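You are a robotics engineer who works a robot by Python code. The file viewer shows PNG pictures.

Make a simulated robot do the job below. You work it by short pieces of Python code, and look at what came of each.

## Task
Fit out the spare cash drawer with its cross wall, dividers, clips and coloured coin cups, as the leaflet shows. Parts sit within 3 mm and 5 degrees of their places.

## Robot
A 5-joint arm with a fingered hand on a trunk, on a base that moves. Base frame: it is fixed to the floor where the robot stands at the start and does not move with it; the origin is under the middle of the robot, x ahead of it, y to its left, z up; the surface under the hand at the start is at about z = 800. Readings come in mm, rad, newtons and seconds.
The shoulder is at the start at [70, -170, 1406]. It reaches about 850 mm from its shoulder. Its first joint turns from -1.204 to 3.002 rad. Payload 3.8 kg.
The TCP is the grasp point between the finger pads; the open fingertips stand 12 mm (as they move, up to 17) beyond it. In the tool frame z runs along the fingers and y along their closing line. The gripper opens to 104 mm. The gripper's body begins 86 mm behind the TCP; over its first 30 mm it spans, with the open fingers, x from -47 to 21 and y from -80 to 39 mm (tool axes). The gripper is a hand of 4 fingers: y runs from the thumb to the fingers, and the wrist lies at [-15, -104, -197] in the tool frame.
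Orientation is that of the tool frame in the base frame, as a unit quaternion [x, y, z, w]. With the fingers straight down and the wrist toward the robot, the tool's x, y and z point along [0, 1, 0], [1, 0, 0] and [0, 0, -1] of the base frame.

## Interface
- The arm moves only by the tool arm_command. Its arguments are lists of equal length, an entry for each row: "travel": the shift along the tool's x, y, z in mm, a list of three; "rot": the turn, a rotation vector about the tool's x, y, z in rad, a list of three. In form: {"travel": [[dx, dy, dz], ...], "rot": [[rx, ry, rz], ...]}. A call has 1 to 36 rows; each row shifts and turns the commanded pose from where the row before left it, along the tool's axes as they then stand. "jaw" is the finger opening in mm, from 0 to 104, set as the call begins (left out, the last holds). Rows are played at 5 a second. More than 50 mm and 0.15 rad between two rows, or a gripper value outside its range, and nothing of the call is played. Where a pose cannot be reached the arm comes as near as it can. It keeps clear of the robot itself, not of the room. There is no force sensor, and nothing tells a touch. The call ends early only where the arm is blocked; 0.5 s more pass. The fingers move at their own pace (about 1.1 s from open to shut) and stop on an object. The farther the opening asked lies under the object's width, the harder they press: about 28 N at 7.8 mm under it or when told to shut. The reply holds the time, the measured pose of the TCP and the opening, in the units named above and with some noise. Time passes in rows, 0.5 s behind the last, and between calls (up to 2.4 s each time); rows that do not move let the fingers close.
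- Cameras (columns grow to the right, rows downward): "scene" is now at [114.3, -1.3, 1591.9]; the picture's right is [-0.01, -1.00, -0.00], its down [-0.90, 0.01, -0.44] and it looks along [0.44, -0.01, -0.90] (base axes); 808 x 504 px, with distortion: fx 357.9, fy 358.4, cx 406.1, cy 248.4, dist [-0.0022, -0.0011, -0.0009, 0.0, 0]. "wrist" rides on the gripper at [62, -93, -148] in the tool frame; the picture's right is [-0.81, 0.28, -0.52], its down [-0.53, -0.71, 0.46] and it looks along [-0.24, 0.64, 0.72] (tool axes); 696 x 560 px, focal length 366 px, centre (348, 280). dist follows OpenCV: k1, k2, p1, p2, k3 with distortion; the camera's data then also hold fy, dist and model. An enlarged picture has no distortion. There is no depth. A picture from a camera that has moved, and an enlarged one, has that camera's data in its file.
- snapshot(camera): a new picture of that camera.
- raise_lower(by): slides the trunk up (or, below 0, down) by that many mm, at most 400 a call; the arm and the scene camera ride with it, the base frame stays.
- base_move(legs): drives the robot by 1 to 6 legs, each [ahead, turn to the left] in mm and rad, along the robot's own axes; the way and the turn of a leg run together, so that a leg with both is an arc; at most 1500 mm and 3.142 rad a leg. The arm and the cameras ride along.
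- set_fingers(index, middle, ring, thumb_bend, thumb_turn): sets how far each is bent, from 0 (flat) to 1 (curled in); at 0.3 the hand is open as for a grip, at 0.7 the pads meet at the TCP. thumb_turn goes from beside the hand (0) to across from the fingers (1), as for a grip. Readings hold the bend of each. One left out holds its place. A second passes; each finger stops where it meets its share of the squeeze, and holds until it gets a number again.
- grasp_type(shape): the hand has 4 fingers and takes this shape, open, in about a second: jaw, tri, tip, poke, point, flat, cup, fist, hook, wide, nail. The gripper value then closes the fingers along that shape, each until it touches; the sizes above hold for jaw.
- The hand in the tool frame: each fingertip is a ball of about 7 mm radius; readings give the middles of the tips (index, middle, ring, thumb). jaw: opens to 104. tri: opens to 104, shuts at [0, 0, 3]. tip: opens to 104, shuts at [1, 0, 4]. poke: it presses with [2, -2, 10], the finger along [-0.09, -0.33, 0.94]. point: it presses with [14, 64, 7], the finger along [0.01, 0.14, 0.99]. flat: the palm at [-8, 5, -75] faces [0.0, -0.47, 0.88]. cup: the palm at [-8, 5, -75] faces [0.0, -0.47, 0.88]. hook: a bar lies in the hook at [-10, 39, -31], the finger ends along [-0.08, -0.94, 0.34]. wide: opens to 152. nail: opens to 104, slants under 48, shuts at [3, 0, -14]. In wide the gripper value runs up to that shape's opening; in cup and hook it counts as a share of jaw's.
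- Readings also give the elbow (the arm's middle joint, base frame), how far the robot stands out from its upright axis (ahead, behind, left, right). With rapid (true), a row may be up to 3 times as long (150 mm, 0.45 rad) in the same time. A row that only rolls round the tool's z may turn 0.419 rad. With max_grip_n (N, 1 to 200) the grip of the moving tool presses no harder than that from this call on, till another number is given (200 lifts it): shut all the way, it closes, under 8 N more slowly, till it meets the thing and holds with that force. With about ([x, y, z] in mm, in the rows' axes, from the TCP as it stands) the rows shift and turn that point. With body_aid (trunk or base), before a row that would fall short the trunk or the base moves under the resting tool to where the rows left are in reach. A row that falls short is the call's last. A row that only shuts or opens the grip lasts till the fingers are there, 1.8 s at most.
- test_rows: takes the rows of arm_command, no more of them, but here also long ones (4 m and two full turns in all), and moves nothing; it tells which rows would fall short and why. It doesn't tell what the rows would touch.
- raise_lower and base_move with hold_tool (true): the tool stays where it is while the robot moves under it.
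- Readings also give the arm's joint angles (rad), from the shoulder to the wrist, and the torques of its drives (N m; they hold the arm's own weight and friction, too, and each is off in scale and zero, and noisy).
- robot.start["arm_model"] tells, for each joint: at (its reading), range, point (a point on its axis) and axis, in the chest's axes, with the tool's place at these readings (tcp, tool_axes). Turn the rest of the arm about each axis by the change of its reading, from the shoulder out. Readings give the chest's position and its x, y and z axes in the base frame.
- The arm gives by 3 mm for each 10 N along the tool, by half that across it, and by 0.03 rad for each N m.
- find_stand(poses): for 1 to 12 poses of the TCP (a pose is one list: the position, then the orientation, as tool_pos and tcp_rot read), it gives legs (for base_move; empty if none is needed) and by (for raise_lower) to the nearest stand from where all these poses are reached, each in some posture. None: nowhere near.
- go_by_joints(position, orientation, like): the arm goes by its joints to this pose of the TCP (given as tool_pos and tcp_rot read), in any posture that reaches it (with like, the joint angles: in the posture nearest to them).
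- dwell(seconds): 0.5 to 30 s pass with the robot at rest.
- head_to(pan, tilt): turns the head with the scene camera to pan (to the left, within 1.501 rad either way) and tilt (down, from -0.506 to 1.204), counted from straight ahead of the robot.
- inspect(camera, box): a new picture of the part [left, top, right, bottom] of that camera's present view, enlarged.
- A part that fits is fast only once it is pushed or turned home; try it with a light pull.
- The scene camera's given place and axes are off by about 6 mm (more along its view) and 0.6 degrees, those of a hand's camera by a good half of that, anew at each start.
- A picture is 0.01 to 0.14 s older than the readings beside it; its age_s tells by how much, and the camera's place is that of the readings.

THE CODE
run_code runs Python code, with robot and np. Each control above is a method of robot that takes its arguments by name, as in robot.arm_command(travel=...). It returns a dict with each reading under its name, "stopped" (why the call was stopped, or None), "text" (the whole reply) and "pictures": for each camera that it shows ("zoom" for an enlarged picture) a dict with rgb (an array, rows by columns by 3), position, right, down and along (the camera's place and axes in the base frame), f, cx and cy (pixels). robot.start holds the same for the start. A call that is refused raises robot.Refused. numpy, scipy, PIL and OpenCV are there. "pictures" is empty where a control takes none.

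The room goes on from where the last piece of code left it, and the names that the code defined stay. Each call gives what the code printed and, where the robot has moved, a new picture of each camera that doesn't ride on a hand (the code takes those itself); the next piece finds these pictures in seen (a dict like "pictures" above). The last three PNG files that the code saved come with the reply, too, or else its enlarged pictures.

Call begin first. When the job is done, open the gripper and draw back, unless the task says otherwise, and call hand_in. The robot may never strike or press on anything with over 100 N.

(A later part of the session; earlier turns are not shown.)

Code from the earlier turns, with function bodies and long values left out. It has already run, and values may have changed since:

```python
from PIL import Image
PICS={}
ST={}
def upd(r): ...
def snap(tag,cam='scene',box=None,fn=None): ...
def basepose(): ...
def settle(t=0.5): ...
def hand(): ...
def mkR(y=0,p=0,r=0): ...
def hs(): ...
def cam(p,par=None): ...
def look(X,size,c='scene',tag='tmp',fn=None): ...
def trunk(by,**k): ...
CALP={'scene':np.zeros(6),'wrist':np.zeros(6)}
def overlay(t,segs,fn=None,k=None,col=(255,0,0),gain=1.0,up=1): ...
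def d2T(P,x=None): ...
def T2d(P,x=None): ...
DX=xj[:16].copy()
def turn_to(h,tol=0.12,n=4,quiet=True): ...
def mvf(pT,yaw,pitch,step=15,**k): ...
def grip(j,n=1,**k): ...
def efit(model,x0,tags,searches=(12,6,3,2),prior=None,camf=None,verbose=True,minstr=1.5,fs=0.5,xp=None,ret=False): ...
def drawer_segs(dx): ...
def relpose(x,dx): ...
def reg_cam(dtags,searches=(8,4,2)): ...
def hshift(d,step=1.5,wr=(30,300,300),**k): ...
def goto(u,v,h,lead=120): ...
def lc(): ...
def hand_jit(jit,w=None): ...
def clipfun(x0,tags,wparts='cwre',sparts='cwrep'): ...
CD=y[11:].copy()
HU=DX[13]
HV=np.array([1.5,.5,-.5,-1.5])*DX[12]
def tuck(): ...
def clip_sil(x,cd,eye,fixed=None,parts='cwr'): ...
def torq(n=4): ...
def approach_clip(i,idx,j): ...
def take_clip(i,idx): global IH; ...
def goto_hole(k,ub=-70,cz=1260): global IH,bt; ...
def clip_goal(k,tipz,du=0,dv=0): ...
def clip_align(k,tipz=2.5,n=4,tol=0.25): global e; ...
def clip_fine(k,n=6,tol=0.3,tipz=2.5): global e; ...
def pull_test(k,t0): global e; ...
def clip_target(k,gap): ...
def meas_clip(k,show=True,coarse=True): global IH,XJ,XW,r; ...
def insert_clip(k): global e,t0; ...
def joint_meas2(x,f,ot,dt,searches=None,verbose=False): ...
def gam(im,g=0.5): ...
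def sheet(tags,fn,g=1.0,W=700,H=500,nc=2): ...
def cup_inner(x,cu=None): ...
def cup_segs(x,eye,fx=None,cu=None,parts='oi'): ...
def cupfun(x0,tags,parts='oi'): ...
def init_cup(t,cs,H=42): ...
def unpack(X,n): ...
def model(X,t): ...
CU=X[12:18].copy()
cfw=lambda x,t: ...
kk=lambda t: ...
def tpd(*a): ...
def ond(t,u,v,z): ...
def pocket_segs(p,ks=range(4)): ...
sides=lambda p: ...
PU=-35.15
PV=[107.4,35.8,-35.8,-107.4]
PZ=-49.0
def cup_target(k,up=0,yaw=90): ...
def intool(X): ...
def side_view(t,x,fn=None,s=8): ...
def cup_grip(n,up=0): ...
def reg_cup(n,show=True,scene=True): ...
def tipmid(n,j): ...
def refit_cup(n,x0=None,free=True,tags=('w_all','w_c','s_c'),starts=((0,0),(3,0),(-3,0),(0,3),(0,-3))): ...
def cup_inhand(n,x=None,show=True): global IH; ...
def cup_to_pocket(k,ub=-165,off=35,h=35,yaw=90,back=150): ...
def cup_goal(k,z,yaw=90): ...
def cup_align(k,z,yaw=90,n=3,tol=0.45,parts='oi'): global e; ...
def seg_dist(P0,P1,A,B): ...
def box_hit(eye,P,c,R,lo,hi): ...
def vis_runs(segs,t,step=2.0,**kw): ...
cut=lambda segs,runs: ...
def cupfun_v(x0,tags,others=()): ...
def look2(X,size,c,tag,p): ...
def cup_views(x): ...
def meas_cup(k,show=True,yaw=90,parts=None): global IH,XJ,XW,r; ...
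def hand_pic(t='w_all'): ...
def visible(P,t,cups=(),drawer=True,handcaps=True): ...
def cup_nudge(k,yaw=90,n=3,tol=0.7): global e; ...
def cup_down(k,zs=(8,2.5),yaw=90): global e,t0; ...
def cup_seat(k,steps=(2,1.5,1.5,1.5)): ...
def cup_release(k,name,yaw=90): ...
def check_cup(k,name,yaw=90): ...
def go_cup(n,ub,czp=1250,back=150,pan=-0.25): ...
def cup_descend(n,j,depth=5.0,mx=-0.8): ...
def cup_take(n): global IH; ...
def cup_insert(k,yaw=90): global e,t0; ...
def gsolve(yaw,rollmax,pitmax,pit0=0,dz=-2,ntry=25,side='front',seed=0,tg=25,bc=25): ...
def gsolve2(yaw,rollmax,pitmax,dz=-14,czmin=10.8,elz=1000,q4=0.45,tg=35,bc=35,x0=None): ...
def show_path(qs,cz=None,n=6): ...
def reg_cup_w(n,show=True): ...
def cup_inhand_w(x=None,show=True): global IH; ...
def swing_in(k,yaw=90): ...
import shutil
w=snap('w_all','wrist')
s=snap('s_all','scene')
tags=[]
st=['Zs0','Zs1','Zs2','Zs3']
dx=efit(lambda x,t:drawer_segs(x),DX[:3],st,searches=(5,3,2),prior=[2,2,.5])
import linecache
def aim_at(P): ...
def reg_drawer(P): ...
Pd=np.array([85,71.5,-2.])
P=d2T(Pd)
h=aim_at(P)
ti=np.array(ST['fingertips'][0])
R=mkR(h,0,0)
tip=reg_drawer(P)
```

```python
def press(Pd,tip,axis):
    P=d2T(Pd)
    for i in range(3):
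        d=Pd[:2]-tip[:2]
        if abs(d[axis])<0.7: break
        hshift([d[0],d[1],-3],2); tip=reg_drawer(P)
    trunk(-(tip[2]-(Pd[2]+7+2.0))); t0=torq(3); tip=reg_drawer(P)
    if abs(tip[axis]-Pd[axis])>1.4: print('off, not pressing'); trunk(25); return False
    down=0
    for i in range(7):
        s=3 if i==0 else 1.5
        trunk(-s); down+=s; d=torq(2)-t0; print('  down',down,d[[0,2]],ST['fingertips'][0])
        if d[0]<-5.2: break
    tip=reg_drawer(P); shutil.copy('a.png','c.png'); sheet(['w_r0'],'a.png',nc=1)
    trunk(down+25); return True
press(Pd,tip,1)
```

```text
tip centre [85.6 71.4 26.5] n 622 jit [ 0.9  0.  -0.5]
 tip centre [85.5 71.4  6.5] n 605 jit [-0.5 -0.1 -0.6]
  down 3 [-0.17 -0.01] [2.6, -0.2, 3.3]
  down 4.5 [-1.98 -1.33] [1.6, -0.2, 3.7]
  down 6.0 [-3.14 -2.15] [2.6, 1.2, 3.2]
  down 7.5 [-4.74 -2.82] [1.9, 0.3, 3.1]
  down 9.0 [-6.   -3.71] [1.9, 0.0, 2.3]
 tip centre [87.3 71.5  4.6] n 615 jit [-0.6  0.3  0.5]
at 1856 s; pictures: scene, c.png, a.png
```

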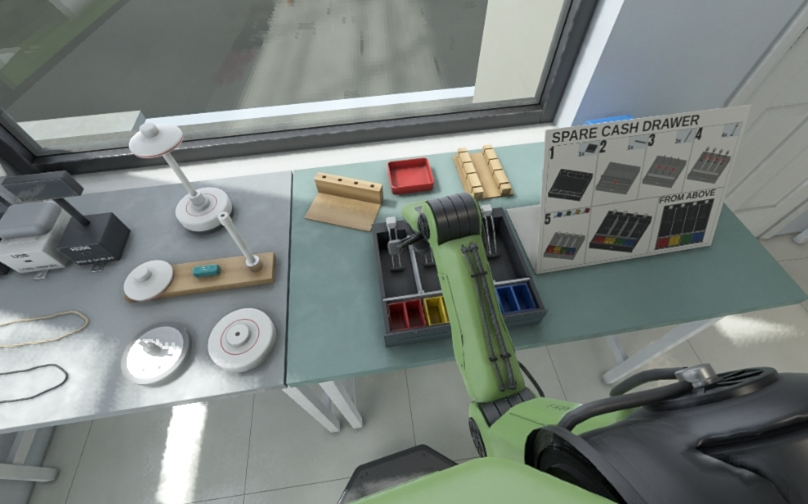

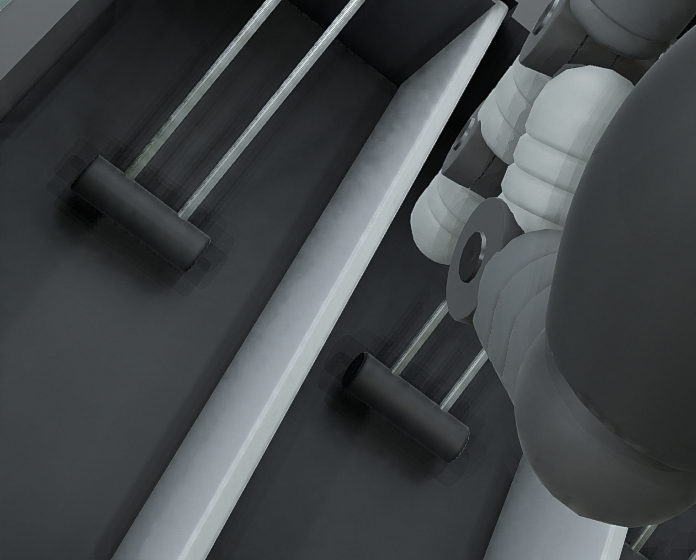

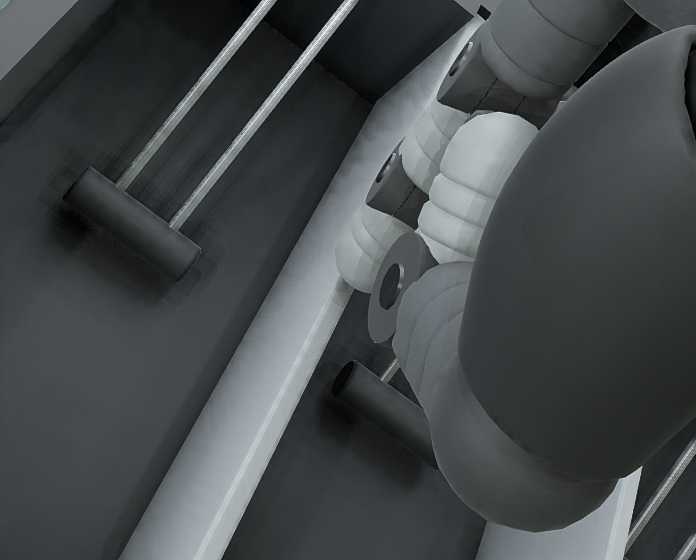

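```python
def go_press(Pd,axis):
    Pd=np.array(Pd,float); P=d2T(Pd); trunk(20); h=aim_at(P); ti=np.array([2.2,0.8,3.0]); R=mkR(h,0,0)
    p,_=hand(); tgt=P-R@ti; tgt[2]=p[2]; mvf(tgt,h,0,quiet=True); lc(); trunk(-20)
    tip=reg_drawer(P); return press(Pd,tip,axis)
for Pd,ax in(([85,0,-2],1),([85,-71.5,-2],1),([0,-35.8,-2],0),([0,35.8,-2],0)):
    print(Pd,go_press(Pd,ax))
```

```text
leaflet gaps [327. 213. 153. 137. 133. 204.]
 tip centre [84.  -0.8 31.9] n 437 jit [-0.8  0.7  0.1]
 tip centre [84.4 -0.4 28.4] n 427 jit [-0.7  0.   0.2]
 tip centre [85.1 -0.1  7. ] n 397 jit [ 0.4  1.1 -0.1]
  down 3 [-0.31 -0.03] [2.6, 0.6, 2.8]
  down 4.5 [-1.21 -0.68] [2.2, -0.7, 3.3]
  down 6.0 [-3.12 -1.76] [2.8, -0.4, 3.0]
  down 7.5 [-4.29 -2.62] [3.0, 0.3, 3.0]
  down 9.0 [-5.19 -2.88] [3.0, 0.3, 3.0]
  down 10.5 [-5.99 -4.15] [2.6, 1.5, 2.8]
 tip centre [86.5  1.1  4.5] n 404 jit [-0.8  1.4 -0.9]
[85, 0, -2] True
leaflet gaps [326. 183. 106.  68.  65. 166.]
 tip centre [ 80.4 -70.2  32.8] n 417 jit [ 0.2 -0.1 -0.6]
 tip centre [ 85.2 -71.9  29.7] n 422 jit [ 0.2  0.8 -0.7]
 tip centre [ 85.  -71.7   7.1] n 449 jit [0.3 0.8 0.3]
  down 3 [-0.84 -0.53] [2.0, 1.2, 3.1]
  down 4.5 [-2.2  -1.39] [2.0, 1.2, 3.1]
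  down 6.0 [-3.45 -1.87] [1.7, 0.5, 3.0]
  down 7.5 [-5.43 -2.93] [1.9, -0.4, 3.0]
 tip centre [ 86.2 -71.    4.7] n 436 jit [ 0.3  1.3 -0.5]
[85, -71.5, -2] True
leaflet gaps [383. 260. 182. 135. 126. 242.]
 tip centre [ -0.7 -35.2  32. ] n 514 jit [-0.1  1.8 -1.4]
 tip centre [  0.3 -35.7  29. ] n 532 jit [-0.9  1.1 -0.3]
 tip centre [ -0.2 -35.8   6.8] n 550 jit [ 0.1  0.6 -0.7]
  down 3 [-0.04  0.22] [1.9, -0.4, 3.0]
  down 4.5 [-0.55 -0.4 ] [2.4, 2.0, 2.3]
  down 6.0 [-2.69 -0.98] [1.8, -1.0, 2.2]
  down 7.5 [-3.98 -1.44] [3.2, -2.9, 1.9]
  down 9.0 [-6.82 -1.94] [3.0, -3.4, 0.8]
 tip centre [  0.9 -33.5   3.5] n 561 jit [ 0.4  1.1 -0.7]
[0, -35.8, -2] True
leaflet gaps [388. 288. 224. 198. 189. 278.]
 tip centre [-2.9 36.9 32.1] n 800 jit [-0.5 -0.7 -0.4]
 tip centre [ 0.  35.  29.2] n 802 jit [-0.5  0.5 -0.3]
 tip centre [ 0.4 35.1  6.8] n 799 jit [-0.  -0.  -0.4]
  down 3 [-0.08 -0.12] [3.3, -0.2, 3.3]
  down 4.5 [ 0.01 -0.24] [3.6, -0.2, 2.5]
  down 6.0 [-1.93 -1.23] [2.1, 0.9, 3.2]
  down 7.5 [-2.86 -2.28] [1.9, 0.7, 3.0]
  down 9.0 [-3.79 -2.86] [1.6, -0.2, 2.6]
  down 10.5 [-4.93 -3.31] [1.6, -0.2, 2.6]
  down 12.0 [-5.85 -3.88] [1.7, -1.9, 2.9]
 tip centre [-0.7 34.3  1.1] n 782 jit [0.1 0.2 0.6]
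[0, 35.8, -2] True
at 1955 s; pictures: scene, c.png, a.png
```

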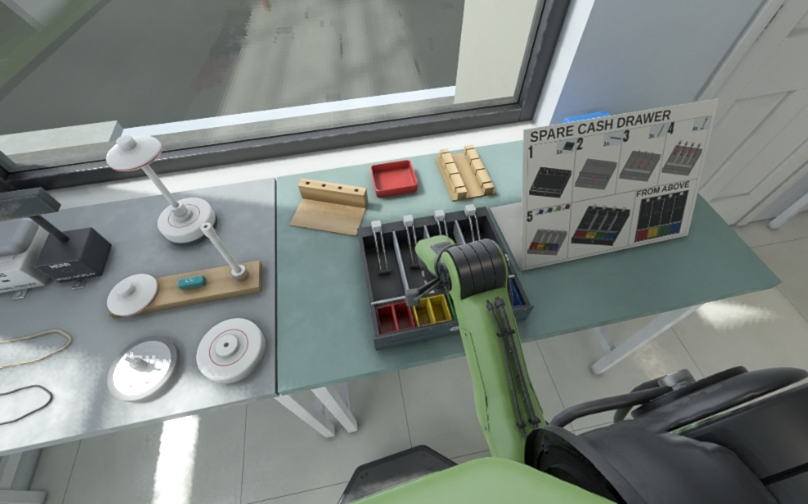

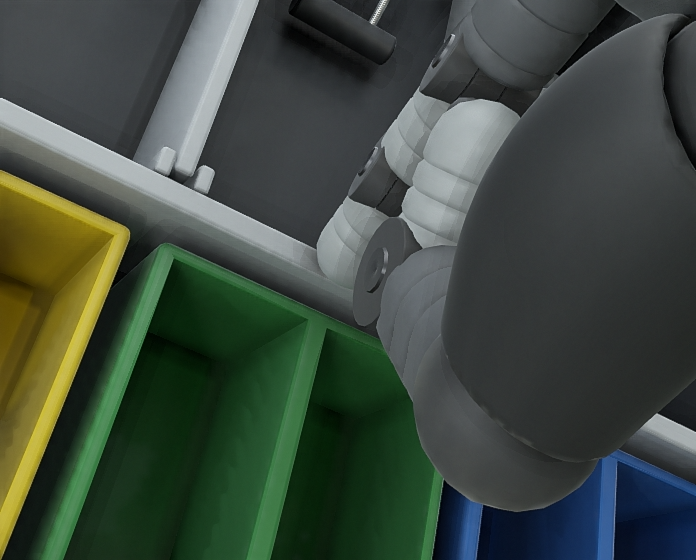

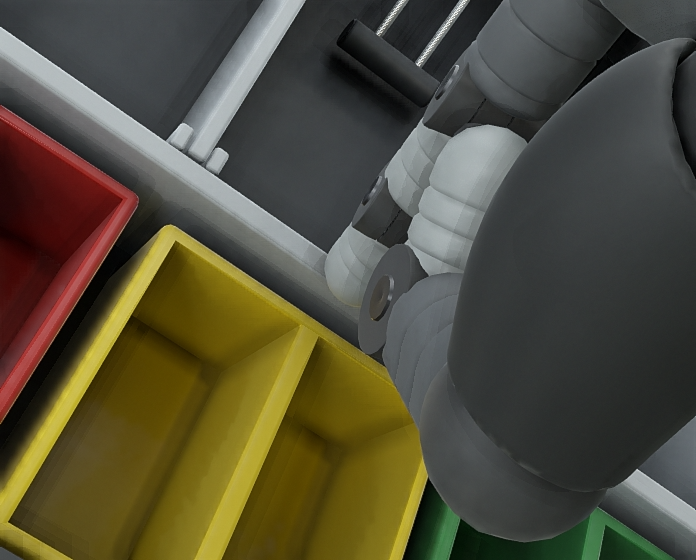

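```python
trunk(70); w=snap('w_all','wrist'); s=snap('s_all','scene'); tg=['w_all']
for nm,P,cm,sz in(('w_L',[0,125,-2],'wrist',90),('w_M',[0,55,-2],'wrist',100),('w_B',[170,100,0],'wrist',130),('w_R',[0,-60,-2],'wrist',100),('s_L',[0,110,0],'scene',110),('s_B',[150,110,0],'scene',130)):
    if look2(d2T(P),sz,cm,nm,PICS[cm[0]+'_all']) is not None: tg.append(nm)
X,camf=reg_cam(tg); dxx=np.r_[X[12:15],DX[3]]; print(tg,X[6:15].round(2))
def mdl(x,t):
    zl,zr,ul,ur=x; L=lambda a,b:(d2T(a,dxx),d2T(b,dxx),0); out=[]
    for va,vb in((141,78),(65,7)):
        f=lambda v:[(ul*(v+147)+ur*(147-v))/294+2.0,v,(zl*(v+147)+zr*(147-v))/294-0.2]
        out.append(L(f(va),f(vb)))
    return out
x=efit(mdl,[-2,-2,0,0],[t for t in('w_L','w_M','s_L') if t in tg],camf=lambda x,t:camf(X,t),searches=(8,4,2),prior=[4,4,.4,.4]); print('wall top z left,right; u',x.round(2))
Image.fromarray(np.hstack([overlay(t,mdl(x,t),k=camf(X,t),gain=1.1) for t in('w_L','w_M')])).save('a.png')
```

```text
['w_all', 'w_L', 'w_M', 'w_B', 'w_R', 's_L', 's_B'] [ -0.42  -0.22  -0.98   0.     0.    -0.   347.45 191.67  -0.18]
pts 245 median px 0.04 inl 1.0
wall top z left,right; u [-0.46 -0.92 -0.19 -0.03]
at 1956 s; pictures: scene, a.png
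```

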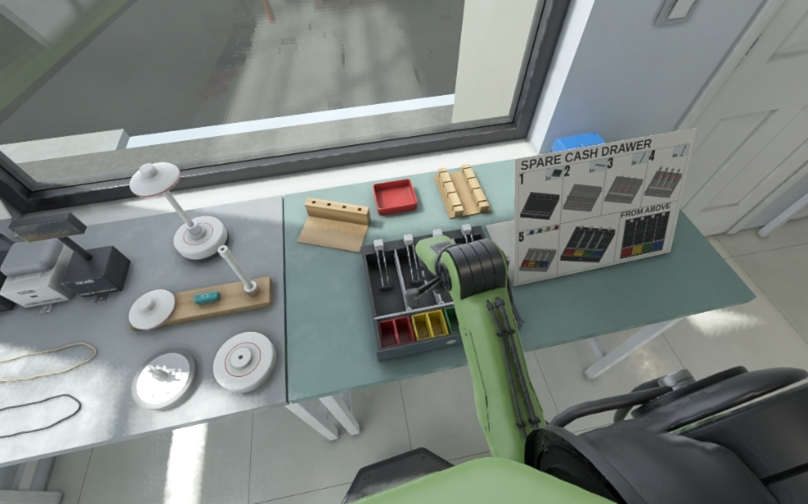

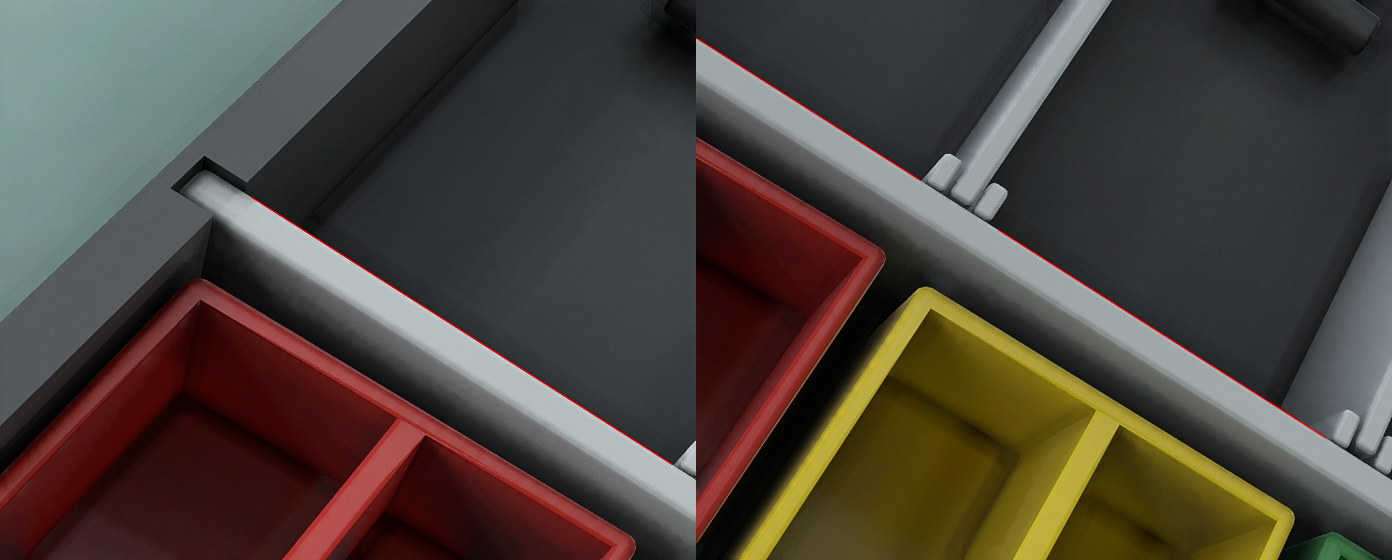

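```python
trunk(1420-ST['chest position'][2]); tuck()
upd(robot.base_move(legs=[[-200.0,0.0]])); settle()
upd(robot.grasp_type(shape='jaw')); grip(104,n=3,max_grip_n=200)
turn_to(-25,tol=1); upd(robot.head_to(pan=0.2,tilt=0.85)); settle(); hs(); lc()
s=snap('s_all','scene'); look2(d2T([60,0,0]),480,'scene','FIN',s); sheet(['FIN'],'a.png',nc=1,g=0.85)
tags=['FIN']
for i_,P in enumerate([[0,90,0],[0,-90,0],[150,0,0]]):
    if look2(d2T(P),170,'scene','Zs%d'%i_,s) is not None: tags.append('Zs%d'%i_)
dx=efit(lambda x,t:drawer_segs(x),DX[:3],tags[1:],searches=(5,3,2),prior=[2,2,.5]); print('drawer',dx.round(2))
for k_,nm in enumerate(['red','yel','green','blue']):
    x=cup_target(k_); tg=['Zs0','Zs1']; f=cupfun(x,tg,'i')
    X,m=efit(lambda x_,t:f(x_,t),x,tg,searches=(4,3,2),prior=[3,3,.7,3,1,1],verbose=False,ret=True); r_=relpose(X,dx); print(nm,(r_[:3]-[PU,PV[k_],PZ+CU[2]]).round(1),r_[3:].round(1),m)
```

```text
path: tcp min [ 349.  223. 1022.] max [ 363.  228. 1077.] leaflet gap 213
hand T [ 363.5  229.5 1075.1] ypr [ 4.86  0.   -0.04] open 0.3 q [ 0.099 -0.003  2.3   -1.752 -0.003] base [-98.6 345.1] 4.65 chest z 1419.6
open 101.8 [0.31, 0.3, 0.3, 0.33, 0.97] [[6.3, 59.2, 2.6], [-11.7, 59.3, 4.4], [-26.6, 59.2, 0.2], [0.1, -59.6, 2.5]]
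hand T [  48.3   -0.8 1075.5] ypr [-25.    -0.02   0.04] open 101.8 q [ 0.098 -0.002  2.3   -1.752 -0.002] base [-296.6  329.4] -25.08 chest z 1420.0
leaflet gaps [634. 564. 479. 418. 391. 537.]
pts 869 median px 0.19 inl 0.85
drawer [347.69 191.82  -0.17]
red [ 0.   0.3 -0. ] [90.8 -0.   0.1] 132
yel [ 0.6  0.4 -0. ] [90.5 -0.4 -3.6] 227
green [ 0.3  0.8 -0.2] [89.9  0.   0.1] 220
blue [ 0.2  0.9 -0.2] [89.9  0.   0.1] 118
at 1970 s; pictures: scene, a.png
```

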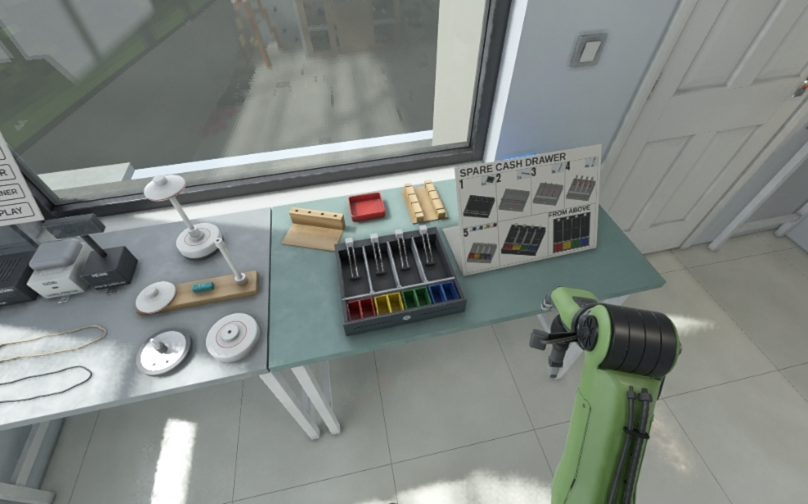

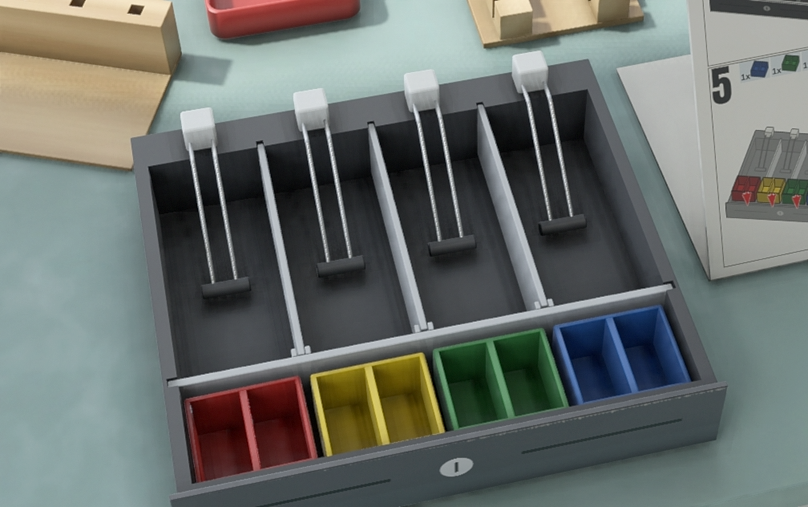

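```python
Xr,camr=reg_cam(['w_all','w_L','w_M','w_B','w_R','s_L','s_B'])
tg=['w_all','w_M','w_R','s_L','Zs0','Zs1']
cf=lambda x_,t:camr(Xr,t) if PICS[t]['cam']=='wrist' else cam(PICS[t])
for k_,nm in((1,'yel'),(0,'red'),(2,'green')):
    x=cup_target(k_); f=cupfun(x,tg,'i')
    RU={t:vis_runs(f(x,t),t,handcaps=t[0]!='Z') for t in tg}; mdl=lambda x_,t:cut(f(x_,t),RU[t])
    X,m=efit(mdl,x,tg,searches=(8,4,3,2),prior=[3,3,3,3,5,5],camf=cf,verbose=False,ret=True); r_=relpose(X,dx); print(nm,(r_[:3]-[PU,PV[k_],PZ+CU[2]]).round(1),r_[3:].round(1),m)
    if k_==1: Image.fromarray(np.hstack([overlay('w_M',mdl(X,'w_M'),k=cf(X,'w_M')),np.pad(overlay('Zs0',mdl(X,'Zs0')),((0,53),(0,0),(0,0)))])).save('a.png')
```

```text
yel [-1.2  0.3  1. ] [90.   0.4  0.4] 546
red [-2.8  0.3  6. ] [90.8 -0.6 -2.7] 385
green [-0.5  1.   1.3] [90.1 -0.5 -0.1] 525
at 1970 s; pictures: a.png
```

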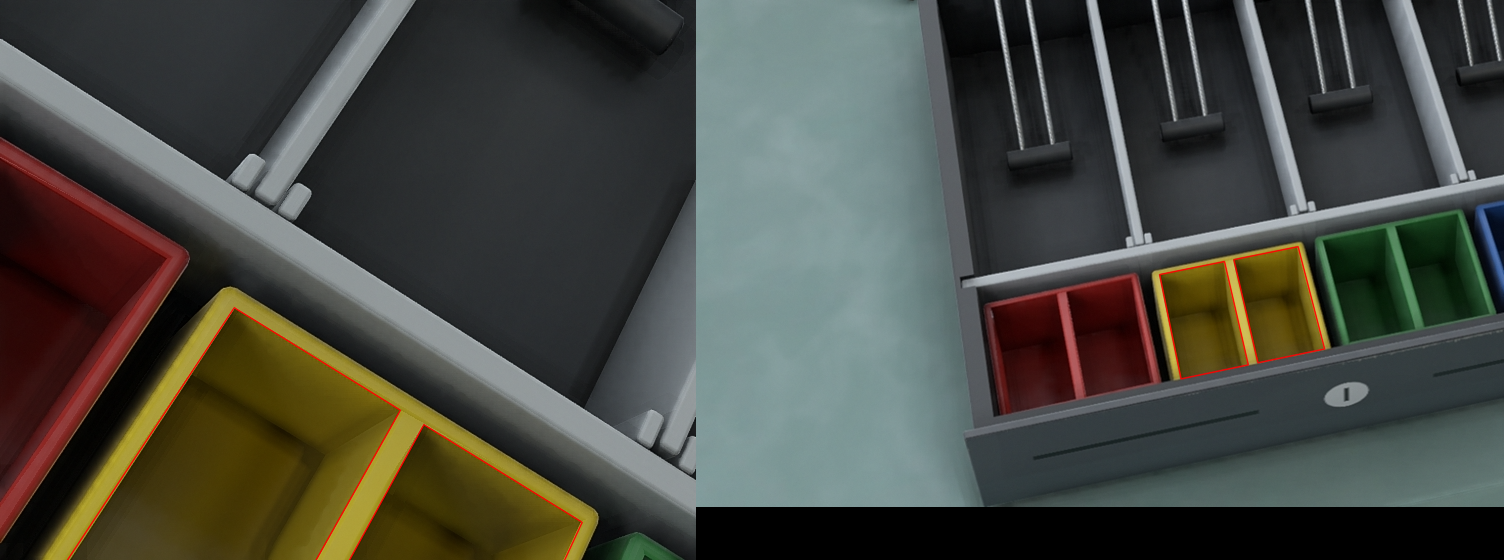

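```python
upd(robot.grasp_type(shape='tip')); grip(20)
goto(-40,250,12,lead=110); upd(robot.head_to(pan=-0.35,tilt=1.1)); settle(); hs(); lc()
w=snap('w_all','wrist'); s=snap('s_all','scene'); tg=['w_all']
for k_ in range(4):
    for cm,p in(('wrist',w),('scene',s)):
        if look2(d2T([PU,PV[k_],-8]),110,cm,'%s_k%d'%(cm[0],k_),p) is not None: tg.append('%s_k%d'%(cm[0],k_))
for nm,P in(('w_B',[170,100,0]),('w_B2',[60,142,0])):
    if look2(d2T(P),130,'wrist',nm,w) is not None: tg.append(nm)
print(tg); sheet([t for t in('w_k0','w_k1','s_k0','s_k2') if t in tg],'a.png',g=0.8)
```

```text
open 19.3 [0.62, 0.93, 0.95, 0.62, 1.0] [[-0.3, 17.6, 3.4], [-9.0, -3.8, -46.6], [-24.8, -6.9, -56.1], [-0.1, -18.0, 2.9]]
base [-41.2 249.6] 12.07
hand T [ 432.3  193.  1075.7] ypr [12.15 -0.02  0.  ] open 19.3 q [ 0.096 -0.002  2.3   -1.751 -0.002] base [-41.2 249.6] 12.07 chest z 1419.2
leaflet gaps [315. 276. 204. 179. 164. 261.]
['w_all', 's_k0', 'w_k1', 's_k1', 's_k2', 's_k3', 'w_B', 'w_B2']
at 1988 s; pictures: scene, a.png
```

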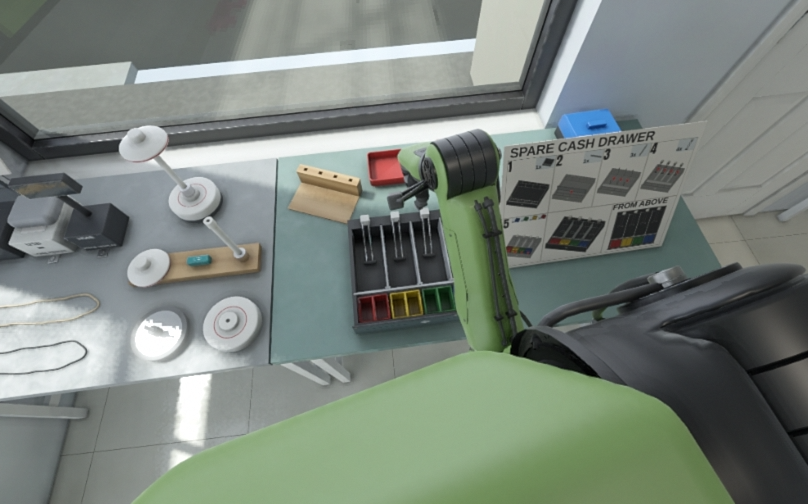

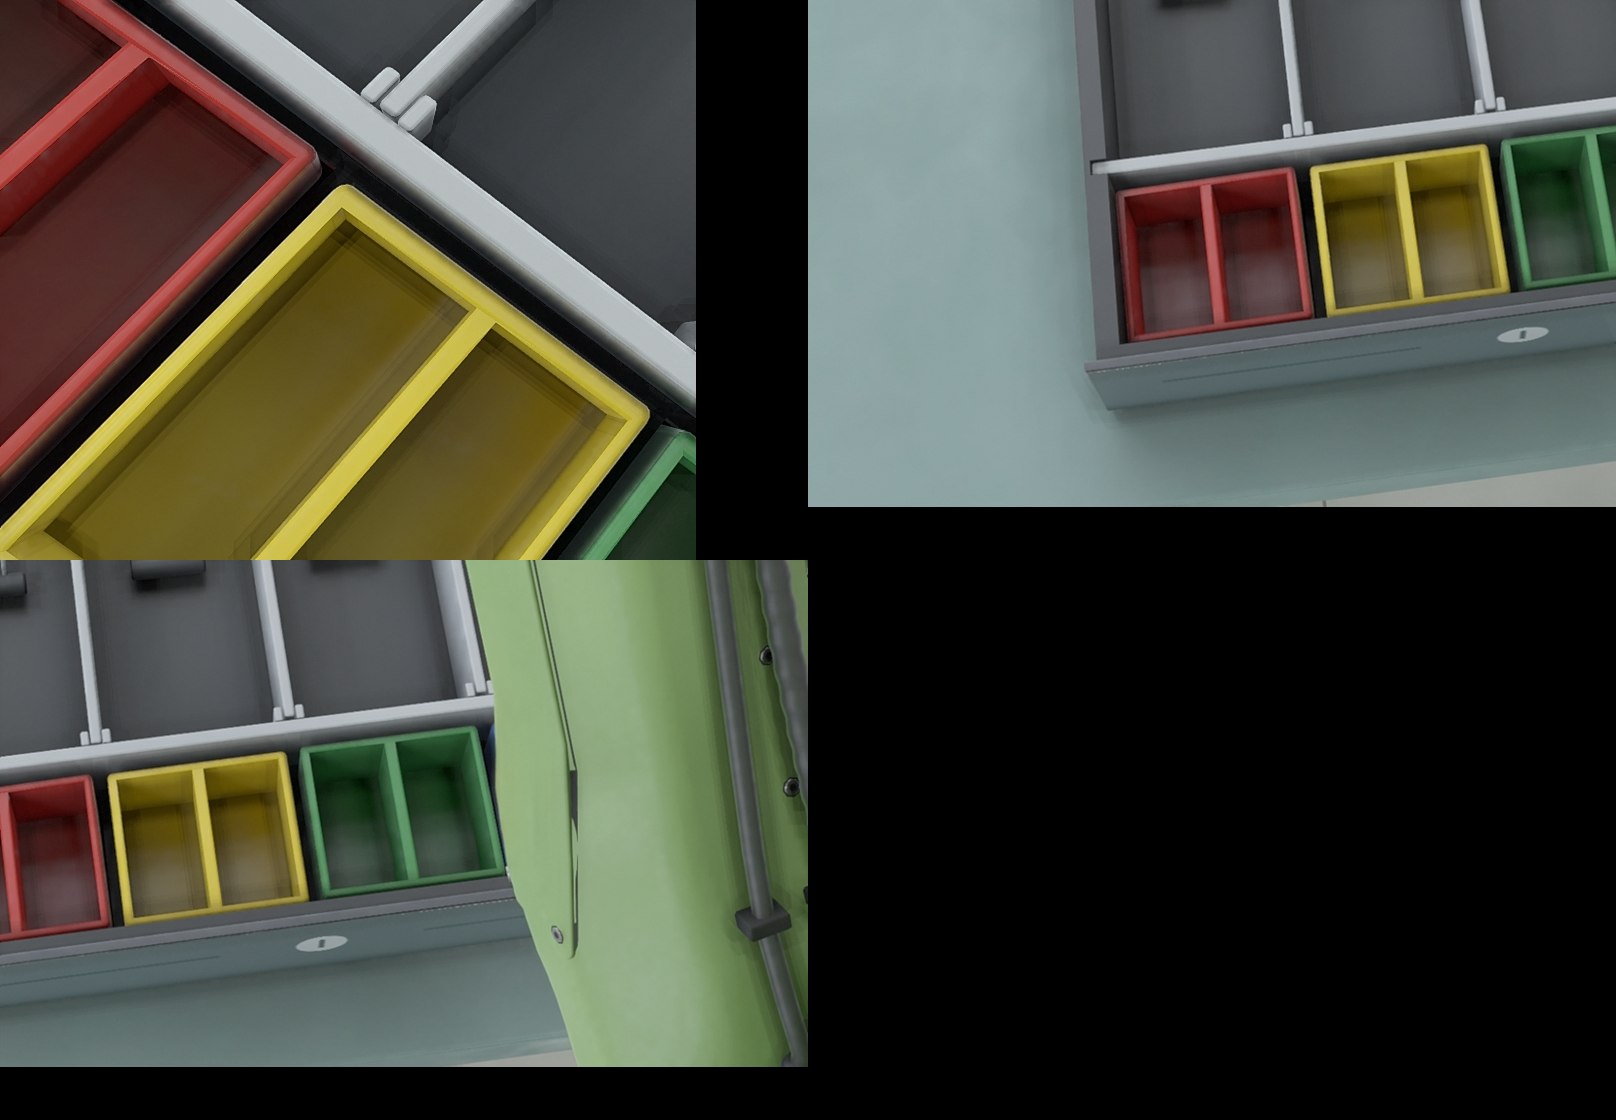

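```python
Xr,camr=reg_cam(['w_all','w_k1','w_B','w_B2','s_k0','s_k2']); cf=lambda x_,t:camr(Xr,t) if PICS[t]['cam']=='wrist' else cam(PICS[t])
for k_,nm,tg in((0,'red',['w_all','w_k1','s_k0','Zs0']),(1,'yel',['w_all','w_k1','s_k1','Zs0']),(2,'green',['w_all','w_k1','s_k2','Zs1']),(3,'blue',['Zs1','Zs3'])):
    if k_==3: continue
    x=cup_target(k_); f=cupfun(x,tg,'i')
    RU={t:vis_runs(f(x,t),t,handcaps=t[0]!='Z') for t in tg}; mdl=lambda x_,t:cut(f(x_,t),RU[t])
    X,m=efit(mdl,x,tg,searches=(6,3,2),prior=[3,3,3,3,5,5],camf=cf,verbose=False,ret=True); r_=relpose(X,Xr[12:15]); print(nm,(r_[:3]-[PU,PV[k_],PZ+CU[2]]).round(1),r_[3:].round(1),m)
    if k_==0: Image.fromarray(np.hstack([overlay('w_k1',mdl(X,'w_k1'),k=cf(X,'w_k1'),col=(255,255,255)),np.pad(overlay('Zs0',mdl(X,'Zs0'),col=(255,255,255)),((0,53),(0,0),(0,0)))])).save('b.png')
upd(robot.base_move(legs=[[-260.0,0.0]])); settle()
upd(robot.grasp_type(shape='jaw')); grip(104,n=3)
turn_to(-20,tol=1); upd(robot.head_to(pan=0.2,tilt=0.85)); settle(); hs()
look(d2T([60,0,0]),480,'scene',tag='FIN',fn='a.png')
```

```text
red [-0.   0.3 -0. ] [90.8  0.4 -0.4] 375
yel [-0.4  0.4 -0.3] [90.2 -0.2  0.2] 558
green [ 0.3  0.8 -0.2] [89.9 -0.1 -0.1] 275
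open 101.3 [0.31, 0.3, 0.3, 0.3, 0.97] [[6.1, 58.2, 3.3], [-11.6, 58.8, 4.3], [-28.1, 59.3, 0.6], [-0.1, -58.6, 1.8]]
hand T [  72.5 -103.8 1075.7] ypr [-19.79   0.02  -0.09] open 101.3 q [ 0.096  0.     2.3   -1.751 -0.002] base [-299.1  195.6] -19.88 chest z 1419.6
at 1998 s; pictures: scene, b.png, a.png
```

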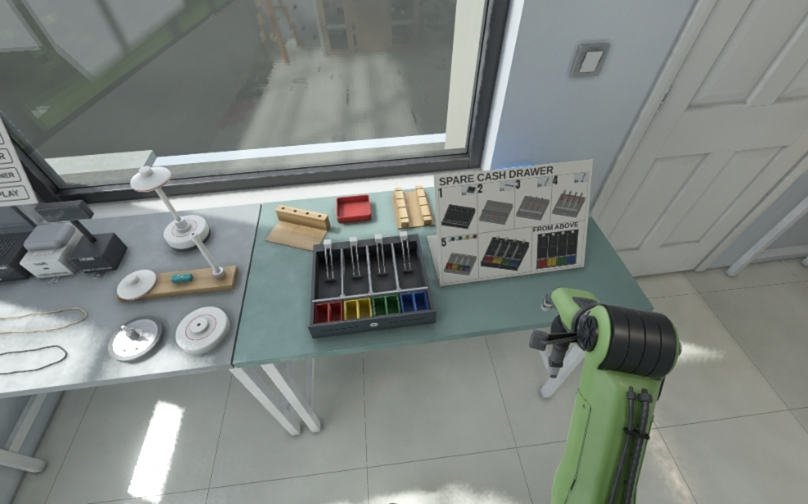

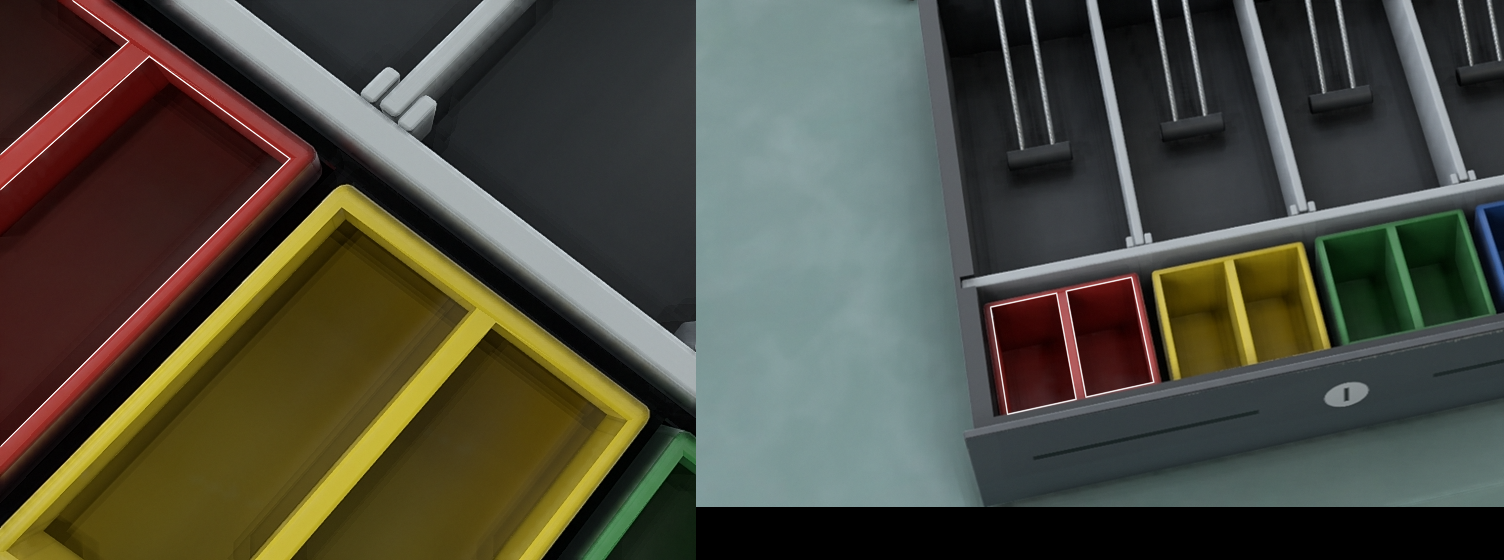

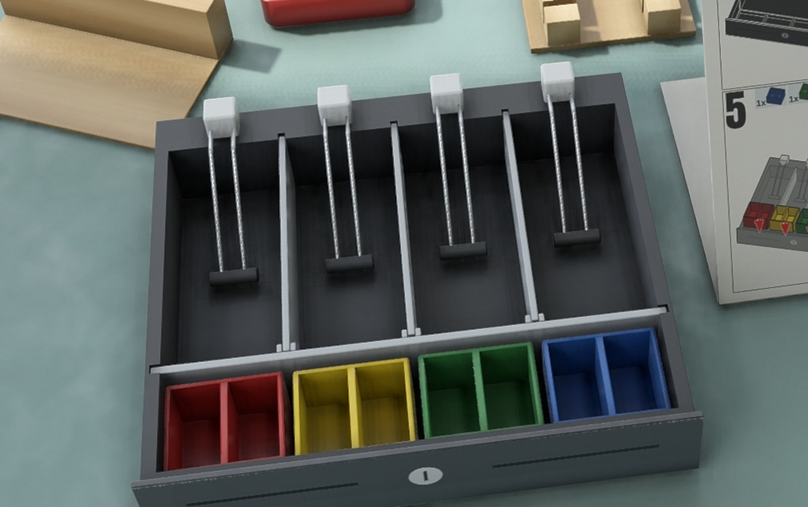

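Request:
hand_in()

```text
Handed in.
```

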